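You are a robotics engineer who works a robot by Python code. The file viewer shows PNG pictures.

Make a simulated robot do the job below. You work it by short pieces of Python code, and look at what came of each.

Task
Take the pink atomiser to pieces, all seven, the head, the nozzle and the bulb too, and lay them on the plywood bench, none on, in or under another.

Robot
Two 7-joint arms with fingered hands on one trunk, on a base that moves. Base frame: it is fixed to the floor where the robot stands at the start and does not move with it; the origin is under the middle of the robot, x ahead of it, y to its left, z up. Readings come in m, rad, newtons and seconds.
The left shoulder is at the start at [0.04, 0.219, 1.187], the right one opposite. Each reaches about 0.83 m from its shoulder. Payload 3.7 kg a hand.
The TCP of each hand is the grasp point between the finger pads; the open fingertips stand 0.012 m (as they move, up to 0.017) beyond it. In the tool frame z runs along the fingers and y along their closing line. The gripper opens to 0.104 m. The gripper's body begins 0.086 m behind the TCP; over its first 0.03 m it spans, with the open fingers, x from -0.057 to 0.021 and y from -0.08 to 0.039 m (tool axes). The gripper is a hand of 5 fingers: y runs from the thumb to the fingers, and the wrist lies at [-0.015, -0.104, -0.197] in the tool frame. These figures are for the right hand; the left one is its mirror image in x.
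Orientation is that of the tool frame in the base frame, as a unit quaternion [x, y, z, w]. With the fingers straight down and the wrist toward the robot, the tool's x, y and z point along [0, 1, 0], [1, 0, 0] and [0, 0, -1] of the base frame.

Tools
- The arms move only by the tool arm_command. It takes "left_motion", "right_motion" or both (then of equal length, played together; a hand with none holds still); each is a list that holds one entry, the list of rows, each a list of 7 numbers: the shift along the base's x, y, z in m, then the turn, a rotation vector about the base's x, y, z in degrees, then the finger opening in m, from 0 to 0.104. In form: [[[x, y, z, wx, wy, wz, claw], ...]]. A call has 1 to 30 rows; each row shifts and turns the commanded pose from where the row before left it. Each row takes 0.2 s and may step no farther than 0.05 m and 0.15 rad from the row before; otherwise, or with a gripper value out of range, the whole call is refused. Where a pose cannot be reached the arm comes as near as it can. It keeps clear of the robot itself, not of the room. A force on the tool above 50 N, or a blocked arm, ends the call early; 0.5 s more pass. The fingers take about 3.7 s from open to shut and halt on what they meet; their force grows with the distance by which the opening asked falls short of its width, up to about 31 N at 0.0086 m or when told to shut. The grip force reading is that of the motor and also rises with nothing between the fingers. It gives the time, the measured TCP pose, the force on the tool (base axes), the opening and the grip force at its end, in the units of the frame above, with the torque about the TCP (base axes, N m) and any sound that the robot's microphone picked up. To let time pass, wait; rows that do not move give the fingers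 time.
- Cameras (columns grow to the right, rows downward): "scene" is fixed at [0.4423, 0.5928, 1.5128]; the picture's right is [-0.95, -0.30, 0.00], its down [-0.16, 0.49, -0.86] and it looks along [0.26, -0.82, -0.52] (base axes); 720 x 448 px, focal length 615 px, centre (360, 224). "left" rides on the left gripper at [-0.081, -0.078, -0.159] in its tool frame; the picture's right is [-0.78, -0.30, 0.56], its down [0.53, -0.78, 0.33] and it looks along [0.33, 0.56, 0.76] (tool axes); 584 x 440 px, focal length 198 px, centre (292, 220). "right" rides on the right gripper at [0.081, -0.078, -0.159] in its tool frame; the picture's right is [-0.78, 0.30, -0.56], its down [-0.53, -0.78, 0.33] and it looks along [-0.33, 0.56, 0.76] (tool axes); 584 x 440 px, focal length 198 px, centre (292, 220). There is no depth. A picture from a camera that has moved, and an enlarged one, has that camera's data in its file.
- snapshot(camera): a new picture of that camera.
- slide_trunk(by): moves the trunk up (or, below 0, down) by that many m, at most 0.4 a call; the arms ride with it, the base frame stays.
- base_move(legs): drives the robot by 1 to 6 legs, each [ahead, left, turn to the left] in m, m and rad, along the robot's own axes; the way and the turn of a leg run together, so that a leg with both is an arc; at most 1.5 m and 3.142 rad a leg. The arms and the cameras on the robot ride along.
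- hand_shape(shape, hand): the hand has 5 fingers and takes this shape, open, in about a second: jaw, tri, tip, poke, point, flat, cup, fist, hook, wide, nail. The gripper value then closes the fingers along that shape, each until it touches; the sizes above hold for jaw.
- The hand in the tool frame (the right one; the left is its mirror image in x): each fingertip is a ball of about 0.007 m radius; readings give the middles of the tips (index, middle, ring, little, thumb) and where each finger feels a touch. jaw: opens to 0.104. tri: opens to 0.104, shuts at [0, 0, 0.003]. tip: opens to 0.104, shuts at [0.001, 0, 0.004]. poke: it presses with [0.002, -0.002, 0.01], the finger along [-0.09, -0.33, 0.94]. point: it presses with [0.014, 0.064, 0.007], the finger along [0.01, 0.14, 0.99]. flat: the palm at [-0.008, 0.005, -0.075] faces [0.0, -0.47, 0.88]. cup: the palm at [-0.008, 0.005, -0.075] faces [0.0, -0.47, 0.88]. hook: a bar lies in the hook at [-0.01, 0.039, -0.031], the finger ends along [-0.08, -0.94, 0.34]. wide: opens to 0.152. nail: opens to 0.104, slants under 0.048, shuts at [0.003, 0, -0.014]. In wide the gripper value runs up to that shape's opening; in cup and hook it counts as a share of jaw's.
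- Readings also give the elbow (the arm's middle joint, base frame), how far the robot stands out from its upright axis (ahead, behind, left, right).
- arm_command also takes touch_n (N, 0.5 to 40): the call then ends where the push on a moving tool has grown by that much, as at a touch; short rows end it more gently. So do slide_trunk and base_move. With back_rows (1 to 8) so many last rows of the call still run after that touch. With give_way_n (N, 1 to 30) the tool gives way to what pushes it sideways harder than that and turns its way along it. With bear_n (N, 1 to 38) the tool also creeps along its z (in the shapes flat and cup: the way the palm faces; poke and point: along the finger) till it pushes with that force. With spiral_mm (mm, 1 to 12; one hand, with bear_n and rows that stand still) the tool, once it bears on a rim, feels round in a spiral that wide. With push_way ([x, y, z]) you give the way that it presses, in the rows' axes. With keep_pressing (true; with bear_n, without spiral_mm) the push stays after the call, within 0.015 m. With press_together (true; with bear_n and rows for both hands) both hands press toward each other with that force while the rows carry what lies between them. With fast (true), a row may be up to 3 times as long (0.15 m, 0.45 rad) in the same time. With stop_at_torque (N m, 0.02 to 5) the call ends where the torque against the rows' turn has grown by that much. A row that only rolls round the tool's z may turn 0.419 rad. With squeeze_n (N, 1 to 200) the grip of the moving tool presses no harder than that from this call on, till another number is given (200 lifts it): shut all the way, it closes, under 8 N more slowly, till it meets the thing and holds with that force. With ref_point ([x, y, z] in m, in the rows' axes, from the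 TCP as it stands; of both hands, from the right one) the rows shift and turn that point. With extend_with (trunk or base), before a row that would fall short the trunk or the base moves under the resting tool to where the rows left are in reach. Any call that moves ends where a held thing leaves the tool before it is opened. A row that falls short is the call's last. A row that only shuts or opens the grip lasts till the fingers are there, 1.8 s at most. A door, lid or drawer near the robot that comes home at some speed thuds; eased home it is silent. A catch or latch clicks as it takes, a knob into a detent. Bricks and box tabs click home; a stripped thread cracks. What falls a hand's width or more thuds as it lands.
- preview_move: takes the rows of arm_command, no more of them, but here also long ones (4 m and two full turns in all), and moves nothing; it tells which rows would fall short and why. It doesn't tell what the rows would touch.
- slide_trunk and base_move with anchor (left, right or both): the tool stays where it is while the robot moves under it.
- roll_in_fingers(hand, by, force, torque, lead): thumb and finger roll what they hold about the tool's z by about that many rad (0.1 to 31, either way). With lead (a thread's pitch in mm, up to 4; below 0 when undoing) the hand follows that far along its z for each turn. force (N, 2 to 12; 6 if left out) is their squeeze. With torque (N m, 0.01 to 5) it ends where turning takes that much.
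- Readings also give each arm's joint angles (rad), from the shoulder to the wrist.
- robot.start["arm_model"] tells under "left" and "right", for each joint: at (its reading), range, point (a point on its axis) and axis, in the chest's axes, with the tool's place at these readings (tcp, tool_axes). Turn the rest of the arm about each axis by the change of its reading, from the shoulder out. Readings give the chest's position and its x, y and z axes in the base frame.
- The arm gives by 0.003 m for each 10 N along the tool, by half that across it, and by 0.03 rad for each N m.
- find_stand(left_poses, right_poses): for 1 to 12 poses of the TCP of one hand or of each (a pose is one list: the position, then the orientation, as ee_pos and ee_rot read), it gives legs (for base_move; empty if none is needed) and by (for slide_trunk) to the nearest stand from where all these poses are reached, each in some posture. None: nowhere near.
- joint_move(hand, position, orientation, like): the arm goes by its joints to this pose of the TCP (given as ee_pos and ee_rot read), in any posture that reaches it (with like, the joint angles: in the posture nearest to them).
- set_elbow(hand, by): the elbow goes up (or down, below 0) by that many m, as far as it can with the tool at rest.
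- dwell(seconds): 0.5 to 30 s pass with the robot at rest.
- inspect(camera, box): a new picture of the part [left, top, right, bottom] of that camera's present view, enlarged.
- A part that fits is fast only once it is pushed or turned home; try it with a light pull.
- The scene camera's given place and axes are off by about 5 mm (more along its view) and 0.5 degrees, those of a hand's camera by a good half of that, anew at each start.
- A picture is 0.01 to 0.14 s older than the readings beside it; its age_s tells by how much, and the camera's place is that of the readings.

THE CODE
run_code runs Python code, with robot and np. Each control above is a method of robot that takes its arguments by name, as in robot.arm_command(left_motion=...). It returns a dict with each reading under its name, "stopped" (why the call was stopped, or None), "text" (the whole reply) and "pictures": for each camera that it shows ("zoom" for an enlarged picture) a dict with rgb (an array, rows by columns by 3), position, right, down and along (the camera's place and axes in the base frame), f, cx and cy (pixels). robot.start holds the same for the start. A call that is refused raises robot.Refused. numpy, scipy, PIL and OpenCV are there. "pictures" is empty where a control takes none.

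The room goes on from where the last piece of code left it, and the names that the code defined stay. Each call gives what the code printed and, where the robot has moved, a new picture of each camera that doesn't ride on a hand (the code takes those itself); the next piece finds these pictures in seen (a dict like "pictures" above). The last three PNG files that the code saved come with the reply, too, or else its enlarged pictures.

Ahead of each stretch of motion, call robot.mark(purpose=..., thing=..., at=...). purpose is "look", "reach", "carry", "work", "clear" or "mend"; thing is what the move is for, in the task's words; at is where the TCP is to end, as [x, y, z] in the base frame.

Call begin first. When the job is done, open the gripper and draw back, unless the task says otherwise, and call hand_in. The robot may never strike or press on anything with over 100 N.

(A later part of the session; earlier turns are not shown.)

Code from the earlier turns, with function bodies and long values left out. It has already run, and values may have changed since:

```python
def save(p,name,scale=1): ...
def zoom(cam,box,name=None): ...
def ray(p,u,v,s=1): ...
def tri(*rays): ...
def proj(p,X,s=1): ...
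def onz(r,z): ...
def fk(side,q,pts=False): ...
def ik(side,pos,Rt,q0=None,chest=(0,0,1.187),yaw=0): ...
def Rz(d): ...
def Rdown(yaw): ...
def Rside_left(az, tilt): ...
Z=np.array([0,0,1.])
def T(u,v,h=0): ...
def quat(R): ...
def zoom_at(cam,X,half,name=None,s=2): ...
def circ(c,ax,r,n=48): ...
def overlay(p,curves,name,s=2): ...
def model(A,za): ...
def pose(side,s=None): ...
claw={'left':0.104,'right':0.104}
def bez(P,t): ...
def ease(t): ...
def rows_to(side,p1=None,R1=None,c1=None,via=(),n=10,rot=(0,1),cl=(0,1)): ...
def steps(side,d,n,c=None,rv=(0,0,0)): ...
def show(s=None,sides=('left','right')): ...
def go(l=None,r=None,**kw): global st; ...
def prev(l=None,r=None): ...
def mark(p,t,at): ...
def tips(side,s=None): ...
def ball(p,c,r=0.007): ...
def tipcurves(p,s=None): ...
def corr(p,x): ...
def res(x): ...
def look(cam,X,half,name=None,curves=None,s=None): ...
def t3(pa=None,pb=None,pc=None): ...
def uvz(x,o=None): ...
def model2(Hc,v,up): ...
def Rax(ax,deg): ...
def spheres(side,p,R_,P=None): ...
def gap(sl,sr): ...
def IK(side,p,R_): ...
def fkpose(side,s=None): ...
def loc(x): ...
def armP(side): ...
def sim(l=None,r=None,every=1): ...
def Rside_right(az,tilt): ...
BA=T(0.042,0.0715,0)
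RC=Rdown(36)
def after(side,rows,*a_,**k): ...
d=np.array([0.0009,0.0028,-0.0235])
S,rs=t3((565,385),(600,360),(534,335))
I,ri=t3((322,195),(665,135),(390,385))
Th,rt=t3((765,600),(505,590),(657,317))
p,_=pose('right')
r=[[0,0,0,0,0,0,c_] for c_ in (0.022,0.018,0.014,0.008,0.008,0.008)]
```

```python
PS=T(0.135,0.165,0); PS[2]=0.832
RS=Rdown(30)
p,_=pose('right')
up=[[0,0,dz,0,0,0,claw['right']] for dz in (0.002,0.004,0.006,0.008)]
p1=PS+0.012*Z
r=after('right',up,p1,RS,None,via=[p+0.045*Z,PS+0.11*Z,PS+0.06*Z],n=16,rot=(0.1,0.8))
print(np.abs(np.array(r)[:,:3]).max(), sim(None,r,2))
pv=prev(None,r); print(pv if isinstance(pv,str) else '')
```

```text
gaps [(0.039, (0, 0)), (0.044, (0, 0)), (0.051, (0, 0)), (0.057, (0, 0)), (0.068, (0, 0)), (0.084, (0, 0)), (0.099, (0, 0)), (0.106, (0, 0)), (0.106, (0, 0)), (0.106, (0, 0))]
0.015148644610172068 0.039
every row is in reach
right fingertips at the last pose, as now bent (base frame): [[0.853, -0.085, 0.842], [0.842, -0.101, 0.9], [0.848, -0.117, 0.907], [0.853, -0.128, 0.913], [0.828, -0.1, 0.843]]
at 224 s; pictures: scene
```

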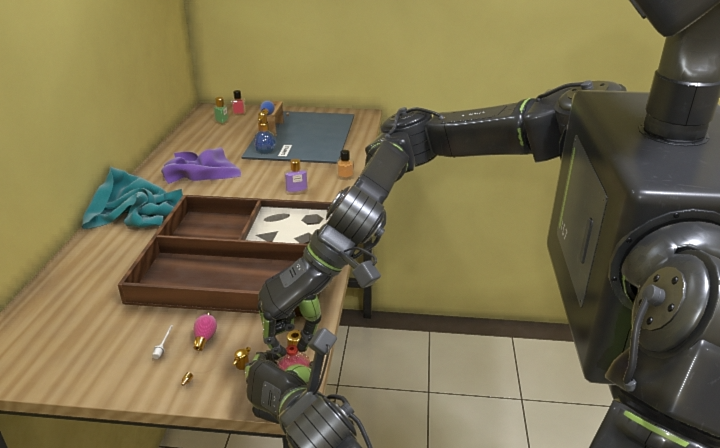

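```python
mark('carry','seal ring',PS)
go(r=r)
p,_=pose('right')
a=look('left',p,0.05,'a.png'); b=look('right',p-0.005*Z,0.04,'b.png'); c=look('scene',p,0.08,'c.png')
print(tips('right'))
```

```text
t 229.0 stopped: None
  left [0.7323, -0.0206, 0.8624] [0.598, 0.62, -0.352, 0.366] F [1.7, 0.5, -0.3] T [-0.01, -0.03, 0.01] w 0.0429 g 20.1 tips [-0.005, 0.0261, 0.0041] [-0.0016, -0.0302, 0.0035] q [0.419, 0.529, -0.808, 1.754, -2.058, 0.539, -2.353]
  right [0.841, -0.0912, 0.8459] [0.501, 0.866, 0.003, 0.0] F [0.2, 0.4, -0.1] T [0.02, 0.02, 0.02] w 0.021 g 4.0 tips [0.0009, 0.0143, 0.0031] [0.0001, -0.0142, 0.002] q [1.148, 0.661, -1.445, 1.656, -2.381, 0.974, -2.309]
  * left_touch [[-0.0045, 0.0232, 0.0027], [0.011, 0.0281, 0.0046], [0.0276, 0.026, 0.0006], None, [0.0005, -0.0257, 0.0027]]
  * right_touch [[0.0004, 0.0079, 0.0033], None, None, None, [0.001, -0.0078, 0.0024]]
  * right joints allow a turn about the tool's z of [2.443, -0.349]
[array([ 0.853 , -0.0833,  0.8429]), array([ 0.8429, -0.1002,  0.9012]), array([ 0.8479, -0.1161,  0.9076]), array([ 0.8528, -0.127 ,  0.9147]), array([ 0.8286, -0.0982,  0.8438])]
at 229 s; pictures: scene, a.png, b.png, c.png
```

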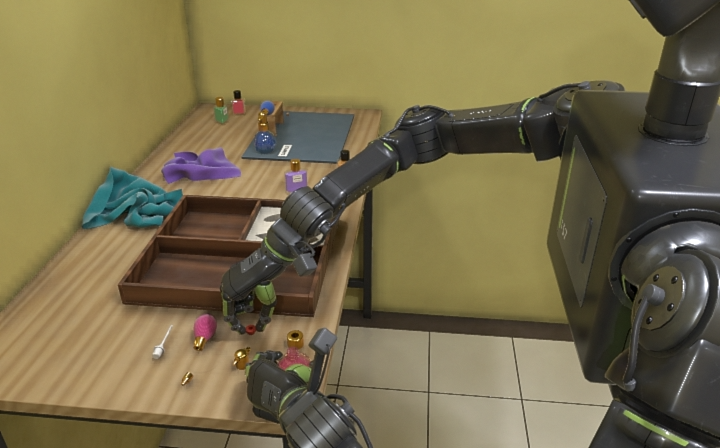

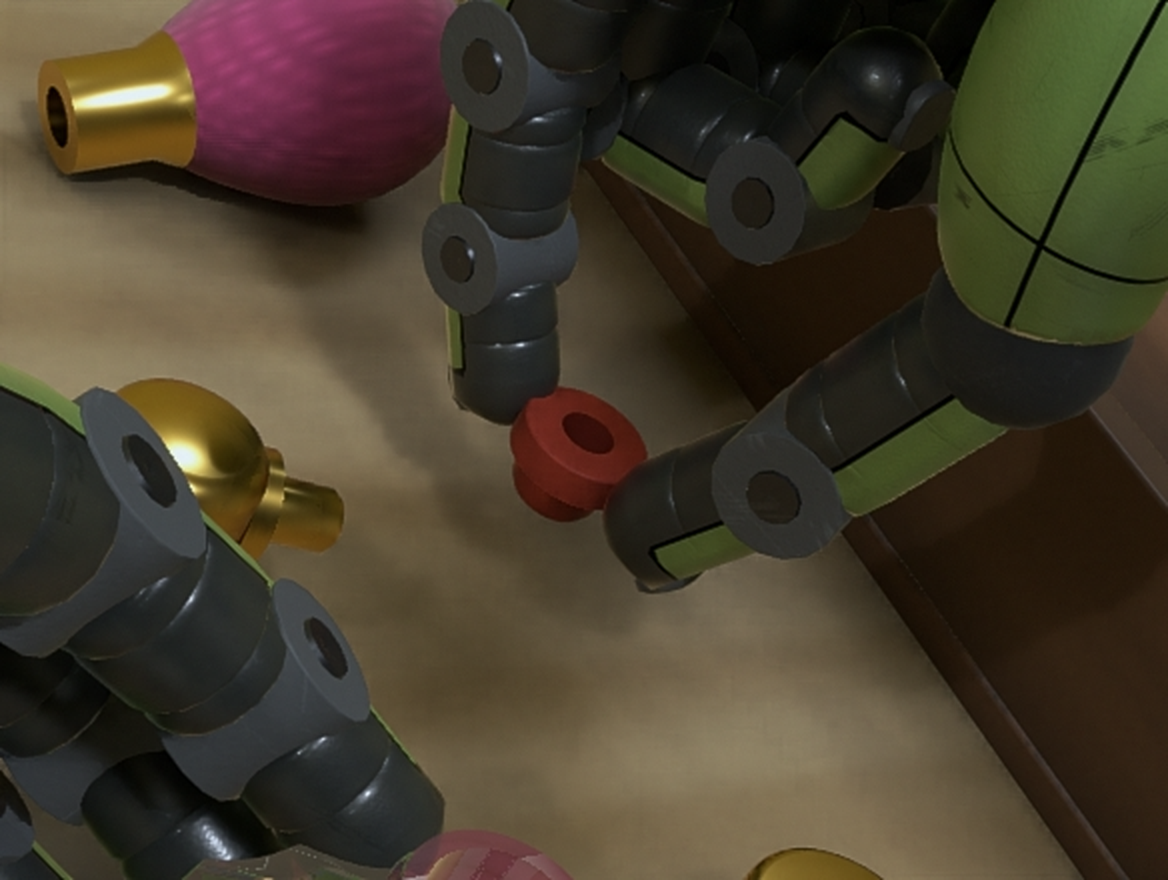

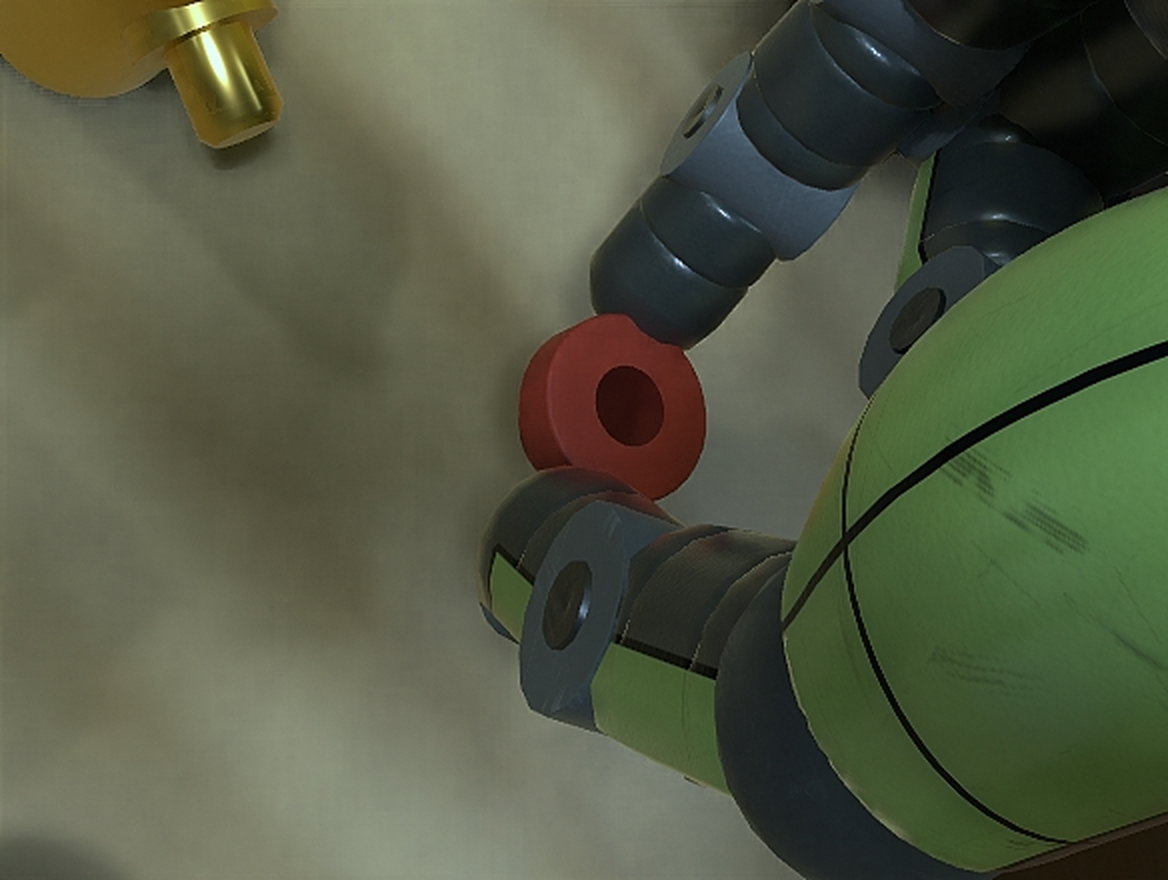

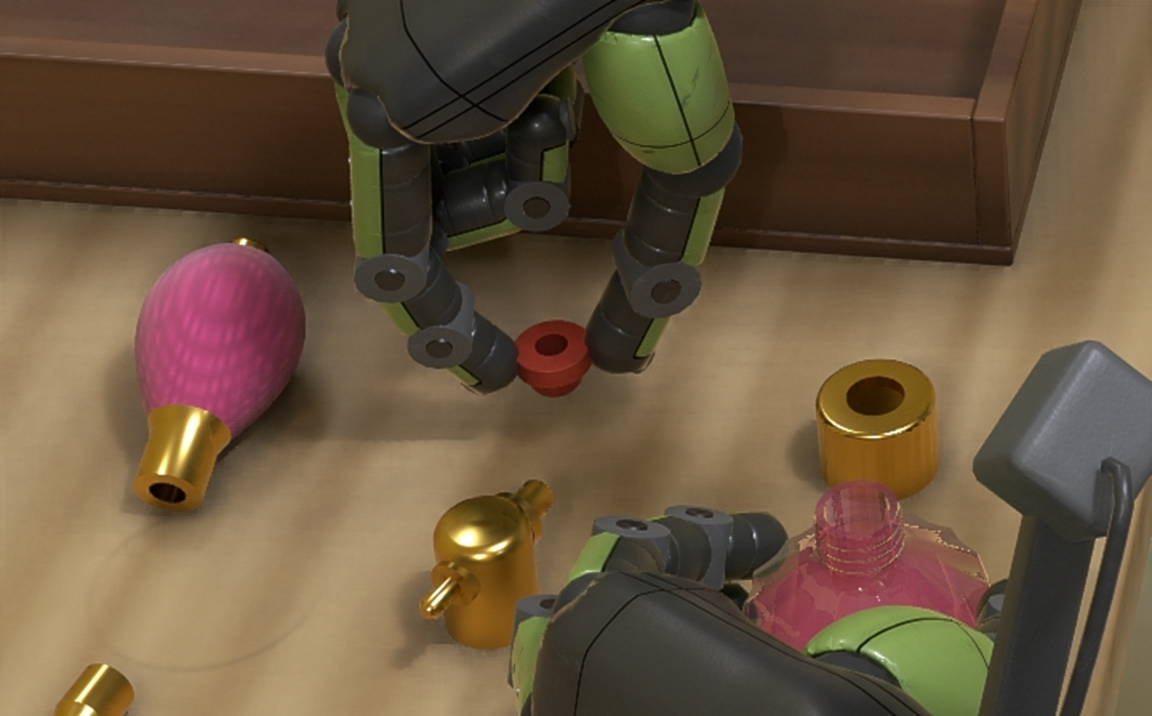

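```python
r=[[0,0,-dz,0,0,0,claw['right']] for dz in (0.003,0.003,0.002,0.0015,0.001,0.001,0.001,0.001,0.001)]
go(r=r,touch_n=1.5)
p,_=pose('right')
a=look('left',p,0.03,'a.png'); b=look('right',p-0.005*Z,0.04,'b.png'); c=look('scene',p,0.05,'c.png')
print(tips('right'))
```

```text
t 231.6 stopped: stopped in row 9 (right hand): the force on the tool changed by as much as was asked; the commanded pose now lies on the row's line, as far along as the tool got
  left [0.7322, -0.0206, 0.8624] [0.598, 0.62, -0.353, 0.365] F [0.5, 0.5, -0.7] T [0.02, -0.02, -0.04] w 0.0429 g 20.0 tips [-0.005, 0.0261, 0.0041] [-0.0016, -0.0302, 0.0035] q [0.419, 0.529, -0.808, 1.752, -2.056, 0.539, -2.353]
  right [0.8413, -0.0921, 0.8326] [0.501, 0.866, 0.003, 0.0] F [-0.5, -0.2, 2.4] T [0.0, 0.01, 0.02] w 0.0167 g 4.4 tips [-0.0004, 0.0141, 0.0035] [0.0009, -0.0151, 0.0032] q [1.127, 0.654, -1.452, 1.635, -2.402, 0.949, -2.306]
  * left_touch [[-0.0042, 0.0233, 0.0031], [0.0108, 0.0282, 0.0053], [0.0266, 0.0261, 0.0005], None, [0.0, -0.0249, 0.0028]]
  * right_touch [[0.001, 0.0089, 0.0049], None, None, None, [0.0011, -0.0092, 0.0031]]
  * right joints allow a turn about the tool's z of [2.443, -0.349]
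  * stopped in row 9 (right hand) the force on the tool changed by as much as was asked; the commanded pose now lies on the row's line, as far along as the tool got
[array([ 0.8537, -0.0854,  0.8292]), array([ 0.8432, -0.1011,  0.8879]), array([ 0.8482, -0.117 ,  0.8943]), array([ 0.8531, -0.1279,  0.9014]), array([ 0.8278, -0.0988,  0.8293])]
at 232 s; pictures: scene, a.png, b.png, c.png
```

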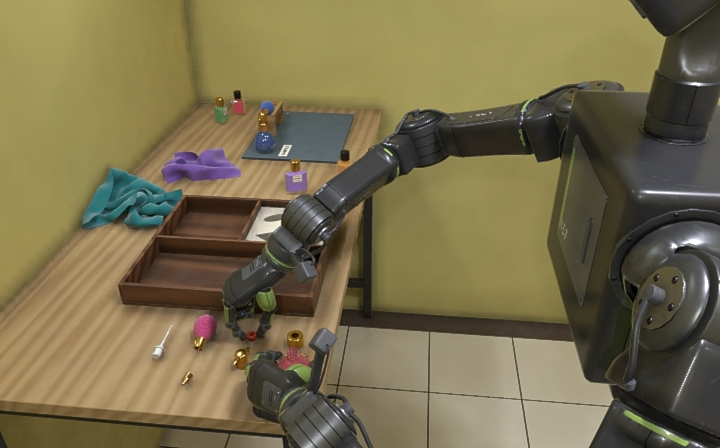

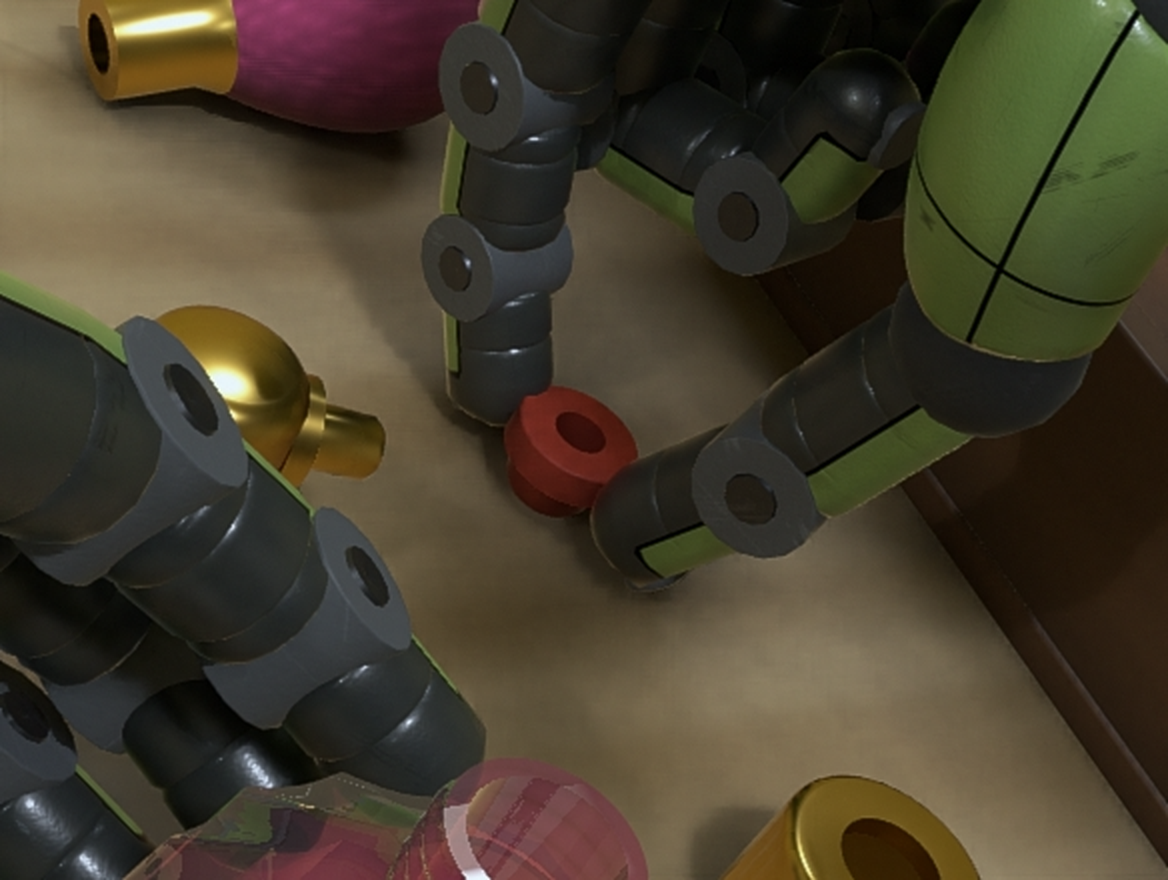

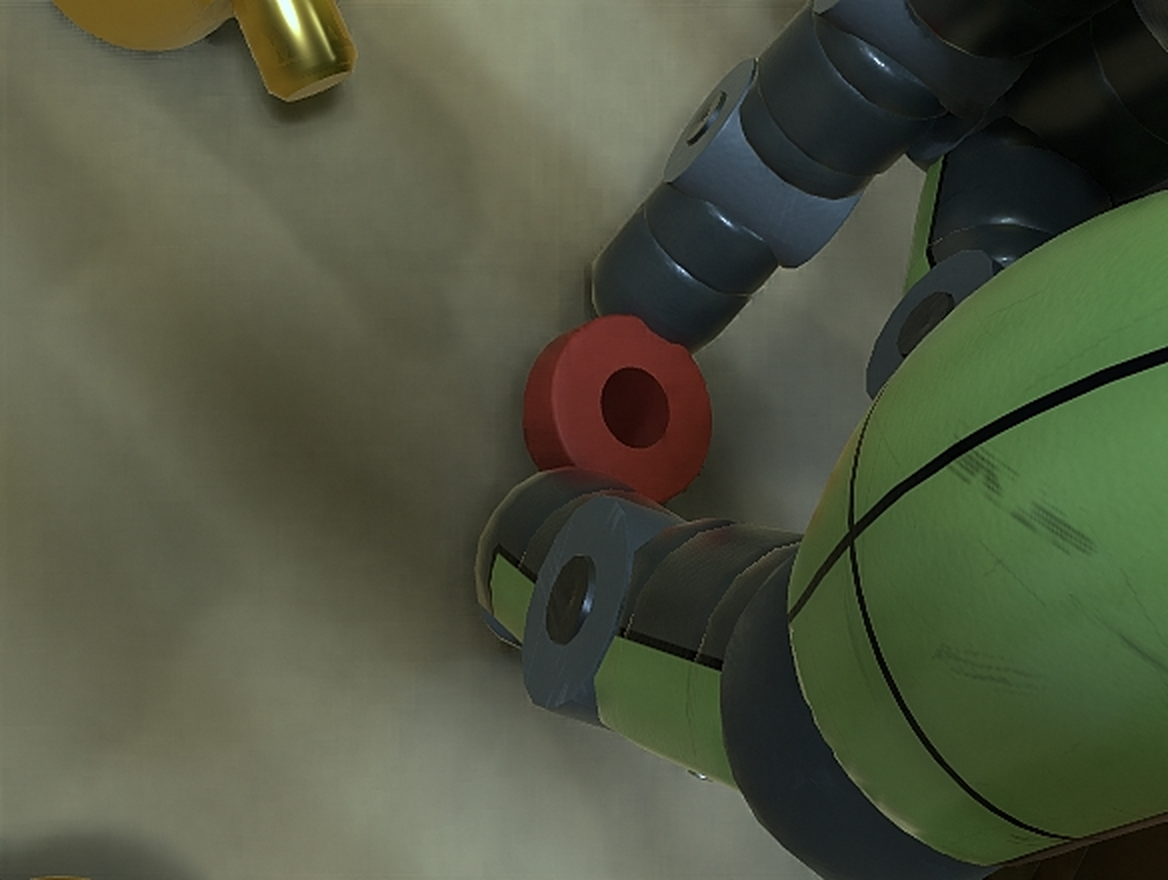

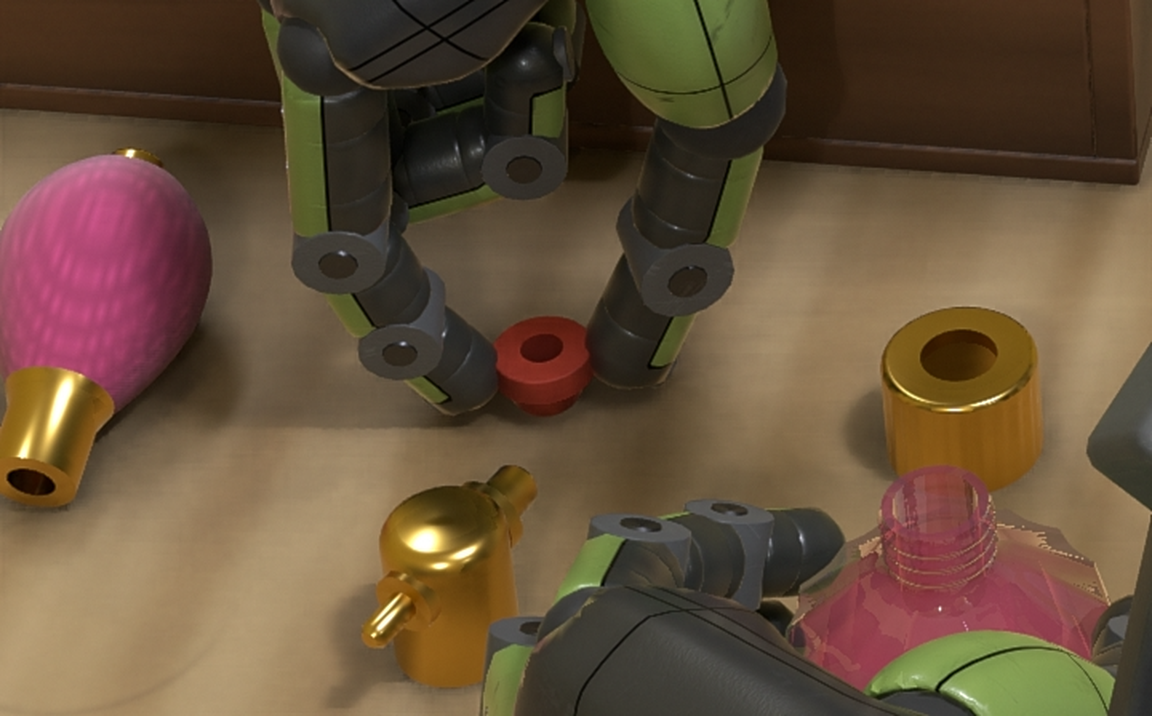

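```python
p,R=pose('right')
pe=np.array([0.68,-0.20,0.99])
op=[[0,0,0,0,0,0,0.018],[0,0,0,0,0,0,0.022],[0,0,0.0005,0,0,0,0.026],[0,0,0.001,0,0,0,0.030],[0,0,0.003,0,0,0,0.033],[0,0,0.007,0,0,0,0.036],[0,0,0.012,0,0,0,0.038]]
r=after('right',op,pe,Rdown(30),0.06,via=[p+0.12*Z],n=12)
print(np.linalg.norm(np.array(r)[:,:3],axis=1).max(), sim(None,r,2))
pv=prev(None,r)
ok='every row' in (pv if isinstance(pv,str) else pv['text'])
print(ok)
if ok:
    mark('clear','seal ring',pe)
    go(r=r)
    a=look('left',BA+0.03*Z,0.09,'a.png'); b=look('right',BA+0.03*Z,0.09,'b.png'); c=look('scene',T(0.1,0.11,0.02),0.10,'c.png')
    print([uvz(t,T(0,0,0)) for t in tips('left')])
```

```text
gaps [(0.098, (5, 0)), (0.098, (5, 0)), (0.101, (5, 0)), (0.106, (0, 0)), (0.108, (0, 0)), (0.117, (0, 0)), (0.137, (0, 0)), (0.17, (0, 0)), (0.209, (0, 0)), (0.23, (0, 5))]
0.03012849151741058 0.098
every row is in reach
right fingertips at the last pose, as now bent (base frame): [[0.692, -0.193, 0.984], [0.681, -0.209, 1.043], [0.687, -0.225, 1.05], [0.692, -0.236, 1.056], [0.666, -0.207, 0.985]]
True
t 236.5 stopped: None
  left [0.7325, -0.0211, 0.8624] [0.598, 0.62, -0.353, 0.365] F [-0.5, 0.0, -2.3] T [0.01, -0.02, 0.0] w 0.0429 g 19.9 tips [-0.0065, 0.0267, 0.004] [0.0001, -0.0302, 0.0033] q [0.421, 0.527, -0.808, 1.749, -2.054, 0.539, -2.353]
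  right [0.678, -0.2015, 0.9884] [0.501, 0.865, -0.002, 0.0] F [0.0, -0.7, 0.0] T [0.01, 0.01, 0.01] w 0.0602 g 0.1 tips [0.0002, 0.0371, 0.0044] [-0.0002, -0.0374, 0.0026] q [1.309, 1.218, -1.283, 2.478, -2.115, 1.281, -2.171]
  * left_touch [[-0.0039, 0.0234, 0.0032], [0.0108, 0.0277, 0.0047], [0.0268, 0.0263, 0.0014], None, [0.0002, -0.0253, 0.0023]]
  * right joints allow a turn about the tool's z of [5.585, -0.524]
[array([67.0667, 84.9417, 46.1185]), array([73.7935, 77.6616, 30.0726]), array([74.1325, 65.7812, 17.6327]), array([72.6451, 47.8757, 10.4027]), array([11.3421, 72.7926, 40.7501])]
at 237 s; pictures: scene, a.png, b.png, c.png
```

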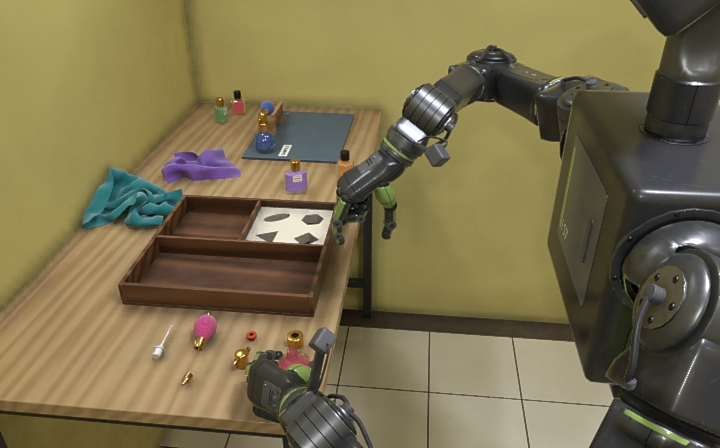

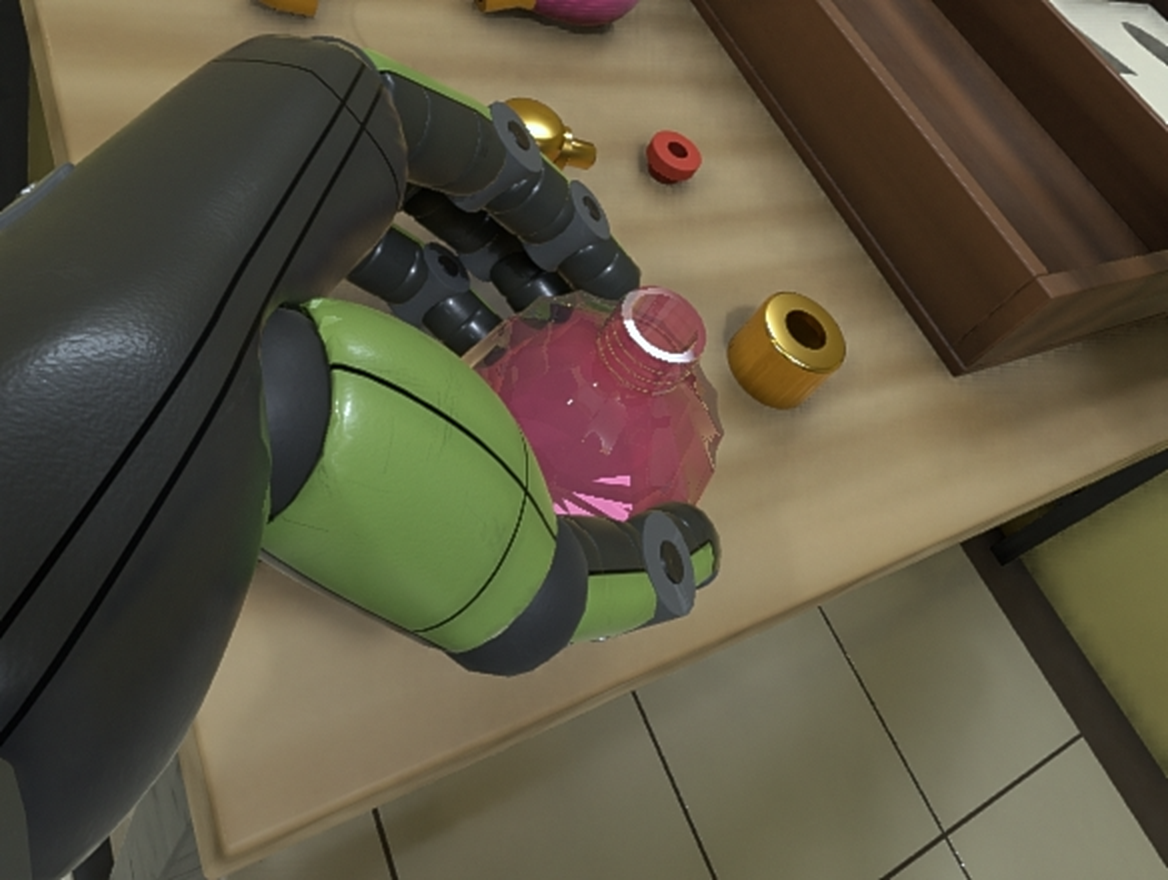

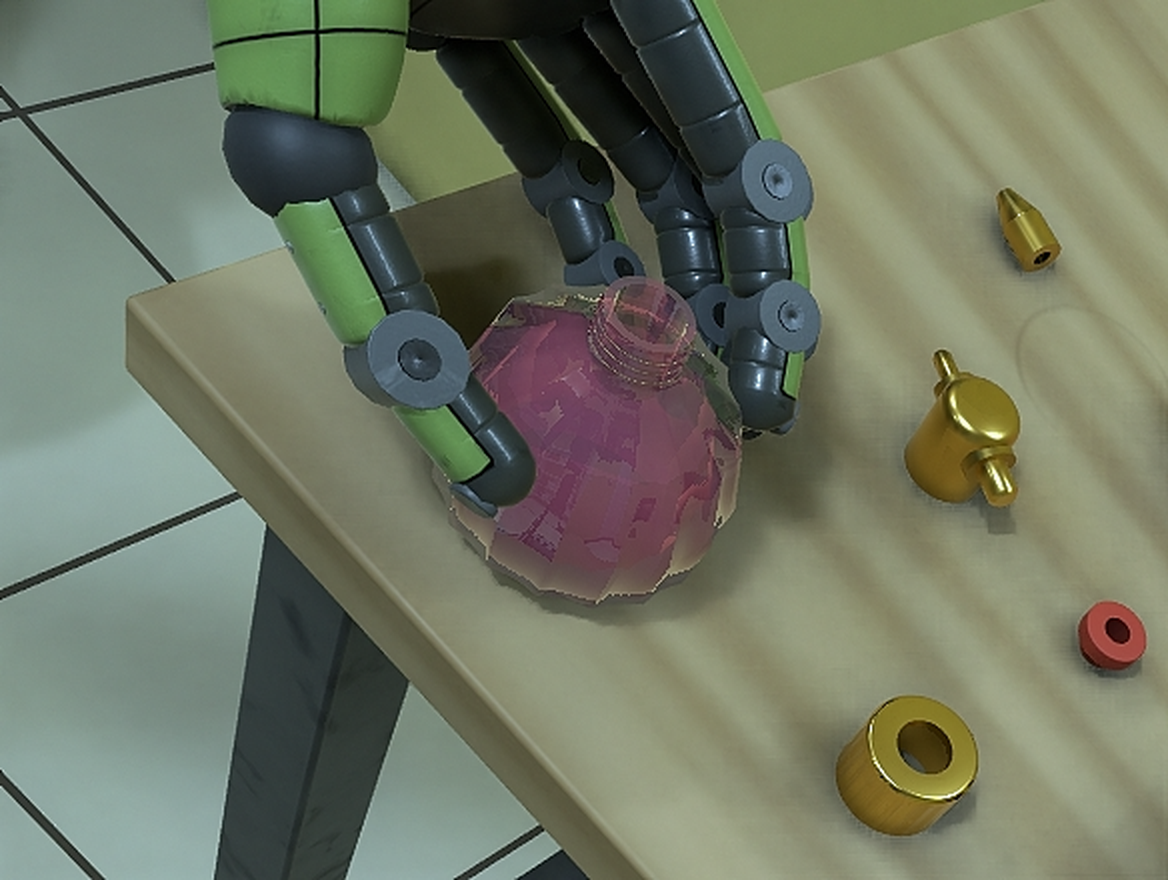

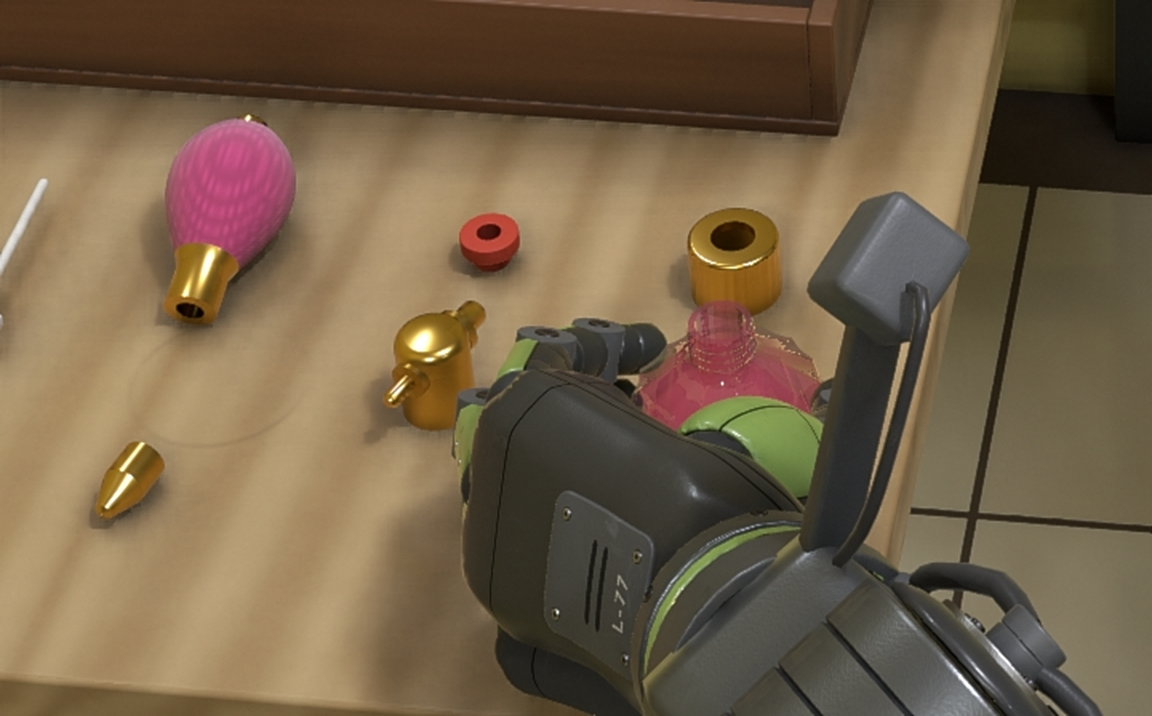

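```python
p,R=pose('left')
mark('carry','bottle',p-0.002*Z)
l=steps('left',[0,0,-0.0024],4)+steps('left',[0,0,0],3)
go(l=l,touch_n=2.5)
b=look('right',BA+0.03*Z,0.05,'b.png')
print([uvz(t,T(0,0,0)) for t in tips('left')])
```

```text
t 238.2 stopped: stopped in row 6 (left hand): the force on the tool changed by as much as was asked; the commanded pose now lies on the row's line, as far along as the tool got
  left [0.7323, -0.0213, 0.8613] [0.599, 0.62, -0.352, 0.365] F [0.5, -0.3, 1.5] T [0.04, -0.08, 0.02] w 0.0429 g 20.0 tips [-0.0065, 0.0267, 0.004] [-0.0007, -0.0295, 0.003] q [0.421, 0.527, -0.81, 1.749, -2.056, 0.538, -2.354]
  right [0.6782, -0.2013, 0.9883] [0.502, 0.865, -0.002, 0.001] F [0.5, -0.3, 0.6] T [-0.01, -0.03, -0.03] w 0.0602 g 0.1 tips [0.0002, 0.0371, 0.0044] [-0.0002, -0.0374, 0.0026] q [1.309, 1.215, -1.283, 2.477, -2.117, 1.285, -2.171]
  * left_mean force [-0.02, -1.02, 2.12]
  * left_touch [[-0.0045, 0.0226, 0.0031], [0.0108, 0.0276, 0.0049], [0.0273, 0.0262, 0.0007], None, [0.0012, -0.0255, 0.0029]]
  * right_mean force [0.24, -0.39, 0.02]
  * left joints allow a turn about the tool's z of [0.175, -5.934]
  * stopped in row 6 (left hand) the force on the tool changed by as much as was asked; the commanded pose now lies on the row's line, as far along as the tool got
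[array([66.8199, 85.1208, 45.0585]), array([74.1394, 77.4987, 29.1466]), array([73.9589, 65.9186, 16.619 ]), array([72.4968, 48.001 ,  9.4142]), array([11.7865, 73.1632, 40.4308])]
at 238 s; pictures: scene, b.png
```

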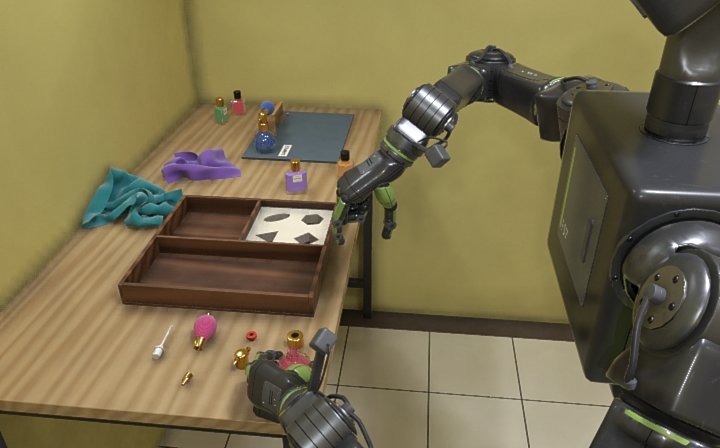

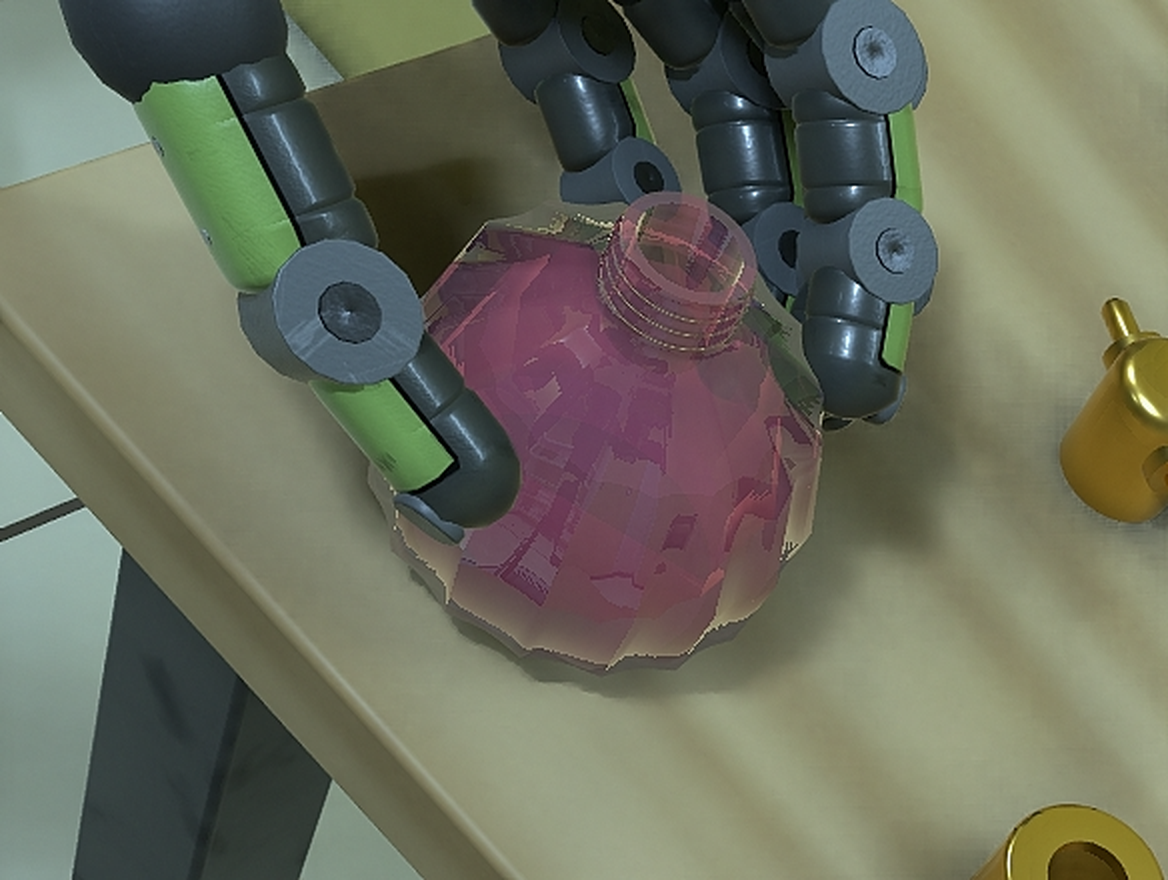

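```python
p,R=pose('left')
pe_l=p-0.13*R[:,2]+np.array([-0.07,0.04,0.05])
mark('clear','bottle',pe_l)
l=[[0,0,dz,0,0,0,c_] for dz,c_ in ((0,0.04),(0,0.044),(0,0.048),(0,0.053),(0,0.058),(0.0005,0.064),(0.0005,0.07),(0.0005,0.076),(0.0005,0.082))]
go(l=l)
b=look('right',BA+0.03*Z,0.07,'b.png'); a=look('left',BA+0.03*Z,0.07,'a.png')
print([uvz(t,T(0,0,0)) for t in tips('left')], pe_l)
```

```text
t 241.7 stopped: None
  left [0.7327, -0.0207, 0.8655] [0.598, 0.62, -0.353, 0.365] F [-0.6, 0.6, -0.3] T [0.01, 0.03, -0.01] w 0.0838 g 0.1 tips [-0.0063, 0.0482, 0.004] [0.0002, -0.0491, 0.0031] q [0.426, 0.527, -0.806, 1.751, -2.054, 0.543, -2.349]
  right [0.6782, -0.2014, 0.9883] [0.502, 0.865, -0.002, 0.001] F [0.0, 0.4, 0.3] T [0.0, 0.0, 0.0] w 0.0602 g 0.1 tips [0.0002, 0.0371, 0.0044] [-0.0002, -0.0374, 0.0026] q [1.311, 1.215, -1.283, 2.477, -2.117, 1.285, -2.171]
  * left joints allow a turn about the tool's z of [0.175, -5.934]
[array([88.6158, 87.6558, 49.0182]), array([90.1677, 79.1517, 34.0268]), array([90.9056, 67.3023, 20.9162]), array([95.0418, 47.6296, 15.2202]), array([-7.0493, 69.4309, 43.8818])] [0.6583 0.1323 0.9745]
at 242 s; pictures: scene, b.png, a.png
```

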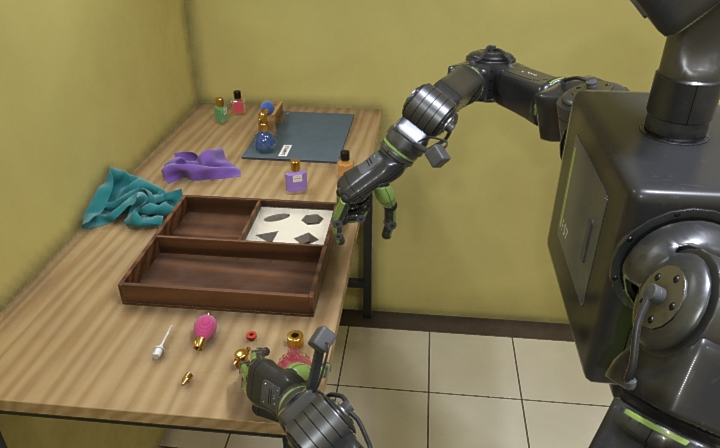

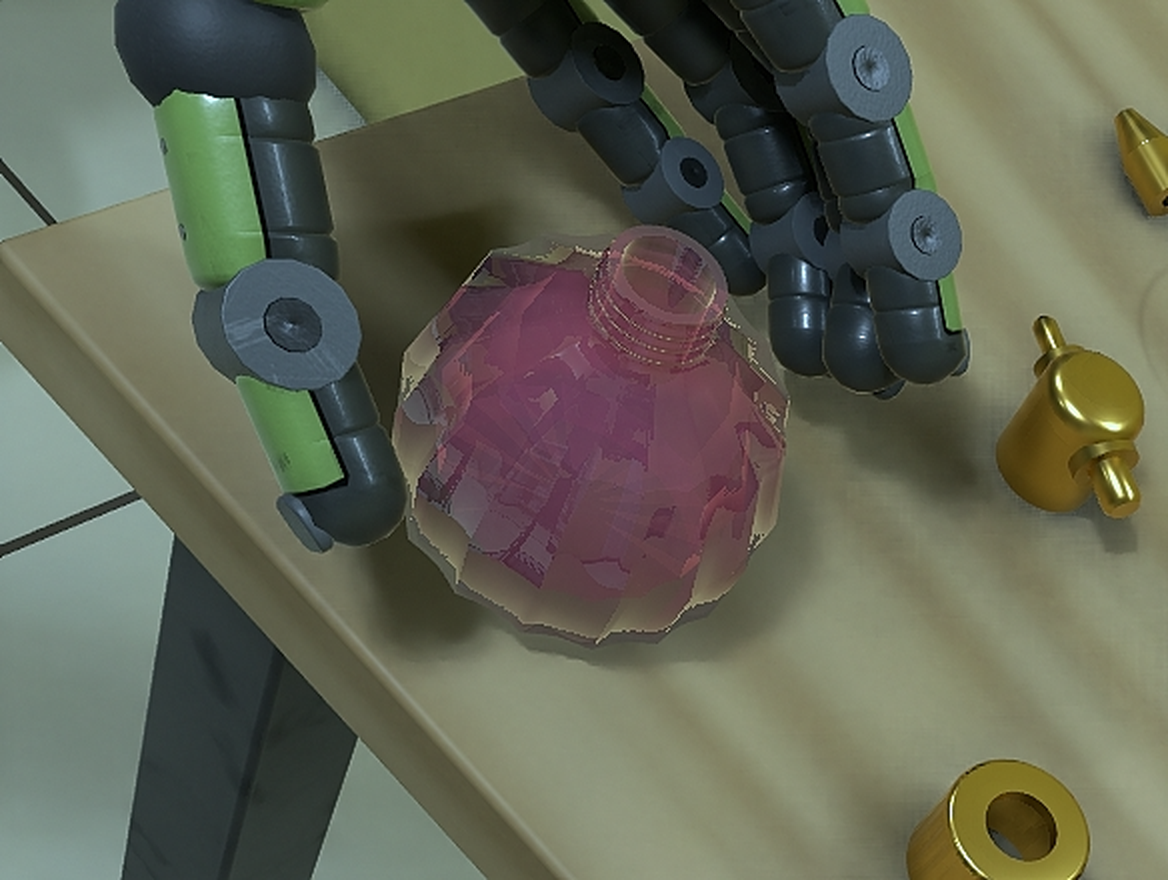

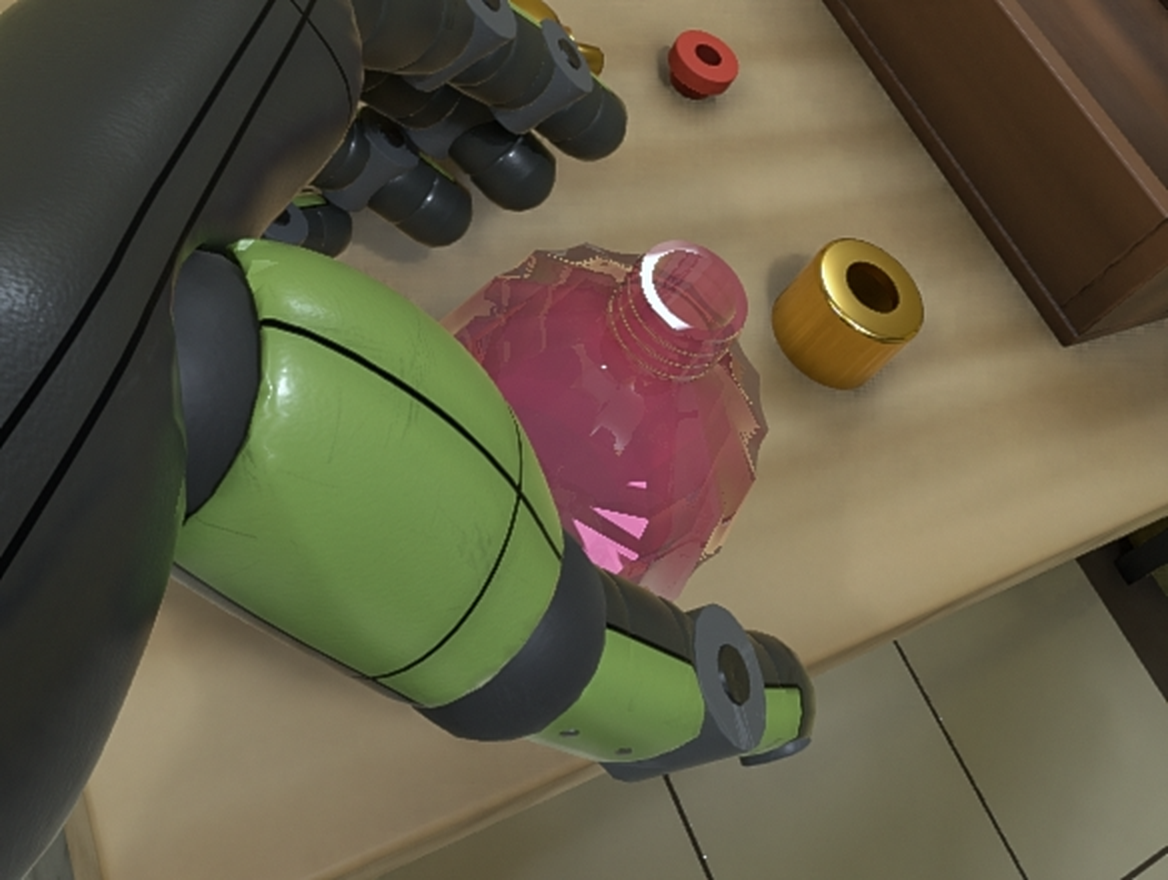

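```python
p,R=pose('left')
pe_l=np.array([0.57,0.13,0.97])
l=rows_to('left',pe_l,Rside_left(-70,29),0.09,via=[p-0.08*R[:,2],p-0.15*R[:,2]],n=16,rot=(0.45,1),cl=(0.5,1))
print(np.linalg.norm(np.array(l)[:,:3],axis=1).max(), sim(l,None,2))
cum=p+np.cumsum(np.array(l)[:,:3],0)
print(np.round([uvz(x,BA) for x in cum[:9]]))
pv=prev(l,None)
ok='every row' in (pv if isinstance(pv,str) else pv['text'])
print(ok)
```

```text
gaps [(0.235, (0, 5)), (0.253, (0, 5)), (0.271, (0, 0)), (0.291, (0, 0)), (0.304, (0, 0)), (0.311, (0, 0)), (0.317, (0, 0)), (0.323, (0, 0))]
0.02318571388153715 0.235
[[   1.   -3.   49.]
 [   2.  -12.   54.]
 [   3.  -23.   60.]
 [   5.  -36.   67.]
 [   5.  -50.   75.]
 [   4.  -64.   83.]
 [   1.  -79.   92.]
 [  -5.  -94.  100.]
 [ -15. -109.  109.]]
every row is in reach
left fingertips at the last pose, as now bent (base frame): [[0.618, 0.14, 0.972], [0.615, 0.148, 0.957], [0.611, 0.159, 0.944], [0.605, 0.179, 0.938], [0.525, 0.111, 0.967]]
True
at 242 s; pictures: scene
```

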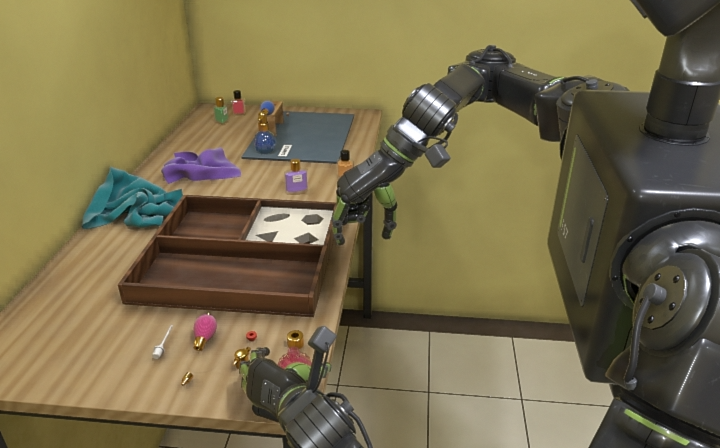

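```python
mark('clear','bottle',pe_l)
go(l=l)
from PIL import Image
c=look('scene',T(0.16,0.12,0.02),0.13,'c.png')
a=look('left',T(0.15,0.12,0.02),0.13,'a.png')
s0=np.array(robot.start['pictures']['scene']['rgb']); s1=np.array(robot.snapshot(camera='scene')['pictures']['scene']['rgb'])
Image.fromarray(np.hstack([s0[60:448,0:420],s1[60:448,0:420]]).astype('uint8')).resize((1680,776),Image.LANCZOS).save('cmp.png')
```

```text
t 245.5 stopped: None
  left [0.5695, 0.1308, 0.9679] [0.498, 0.704, -0.29, 0.415] F [0.0, -0.2, 0.1] T [0.0, -0.03, 0.02] w 0.0912 g 0.1 tips [-0.0059, 0.052, 0.0041] [0.001, -0.0529, 0.0029] q [-0.635, 1.14, 0.127, 2.513, -2.402, 0.382, -1.696]
  right [0.6778, -0.2012, 0.9898] [0.502, 0.865, -0.002, 0.001] F [-0.8, 0.7, -0.4] T [-0.01, 0.03, -0.01] w 0.0602 g 0.1 tips [0.0002, 0.0371, 0.0044] [-0.0002, -0.0374, 0.0026] q [1.309, 1.213, -1.283, 2.475, -2.115, 1.285, -2.173]
  * left joints allow a turn about the tool's z of [1.222, 0.0]
at 246 s; pictures: scene, c.png, a.png, cmp.png
```

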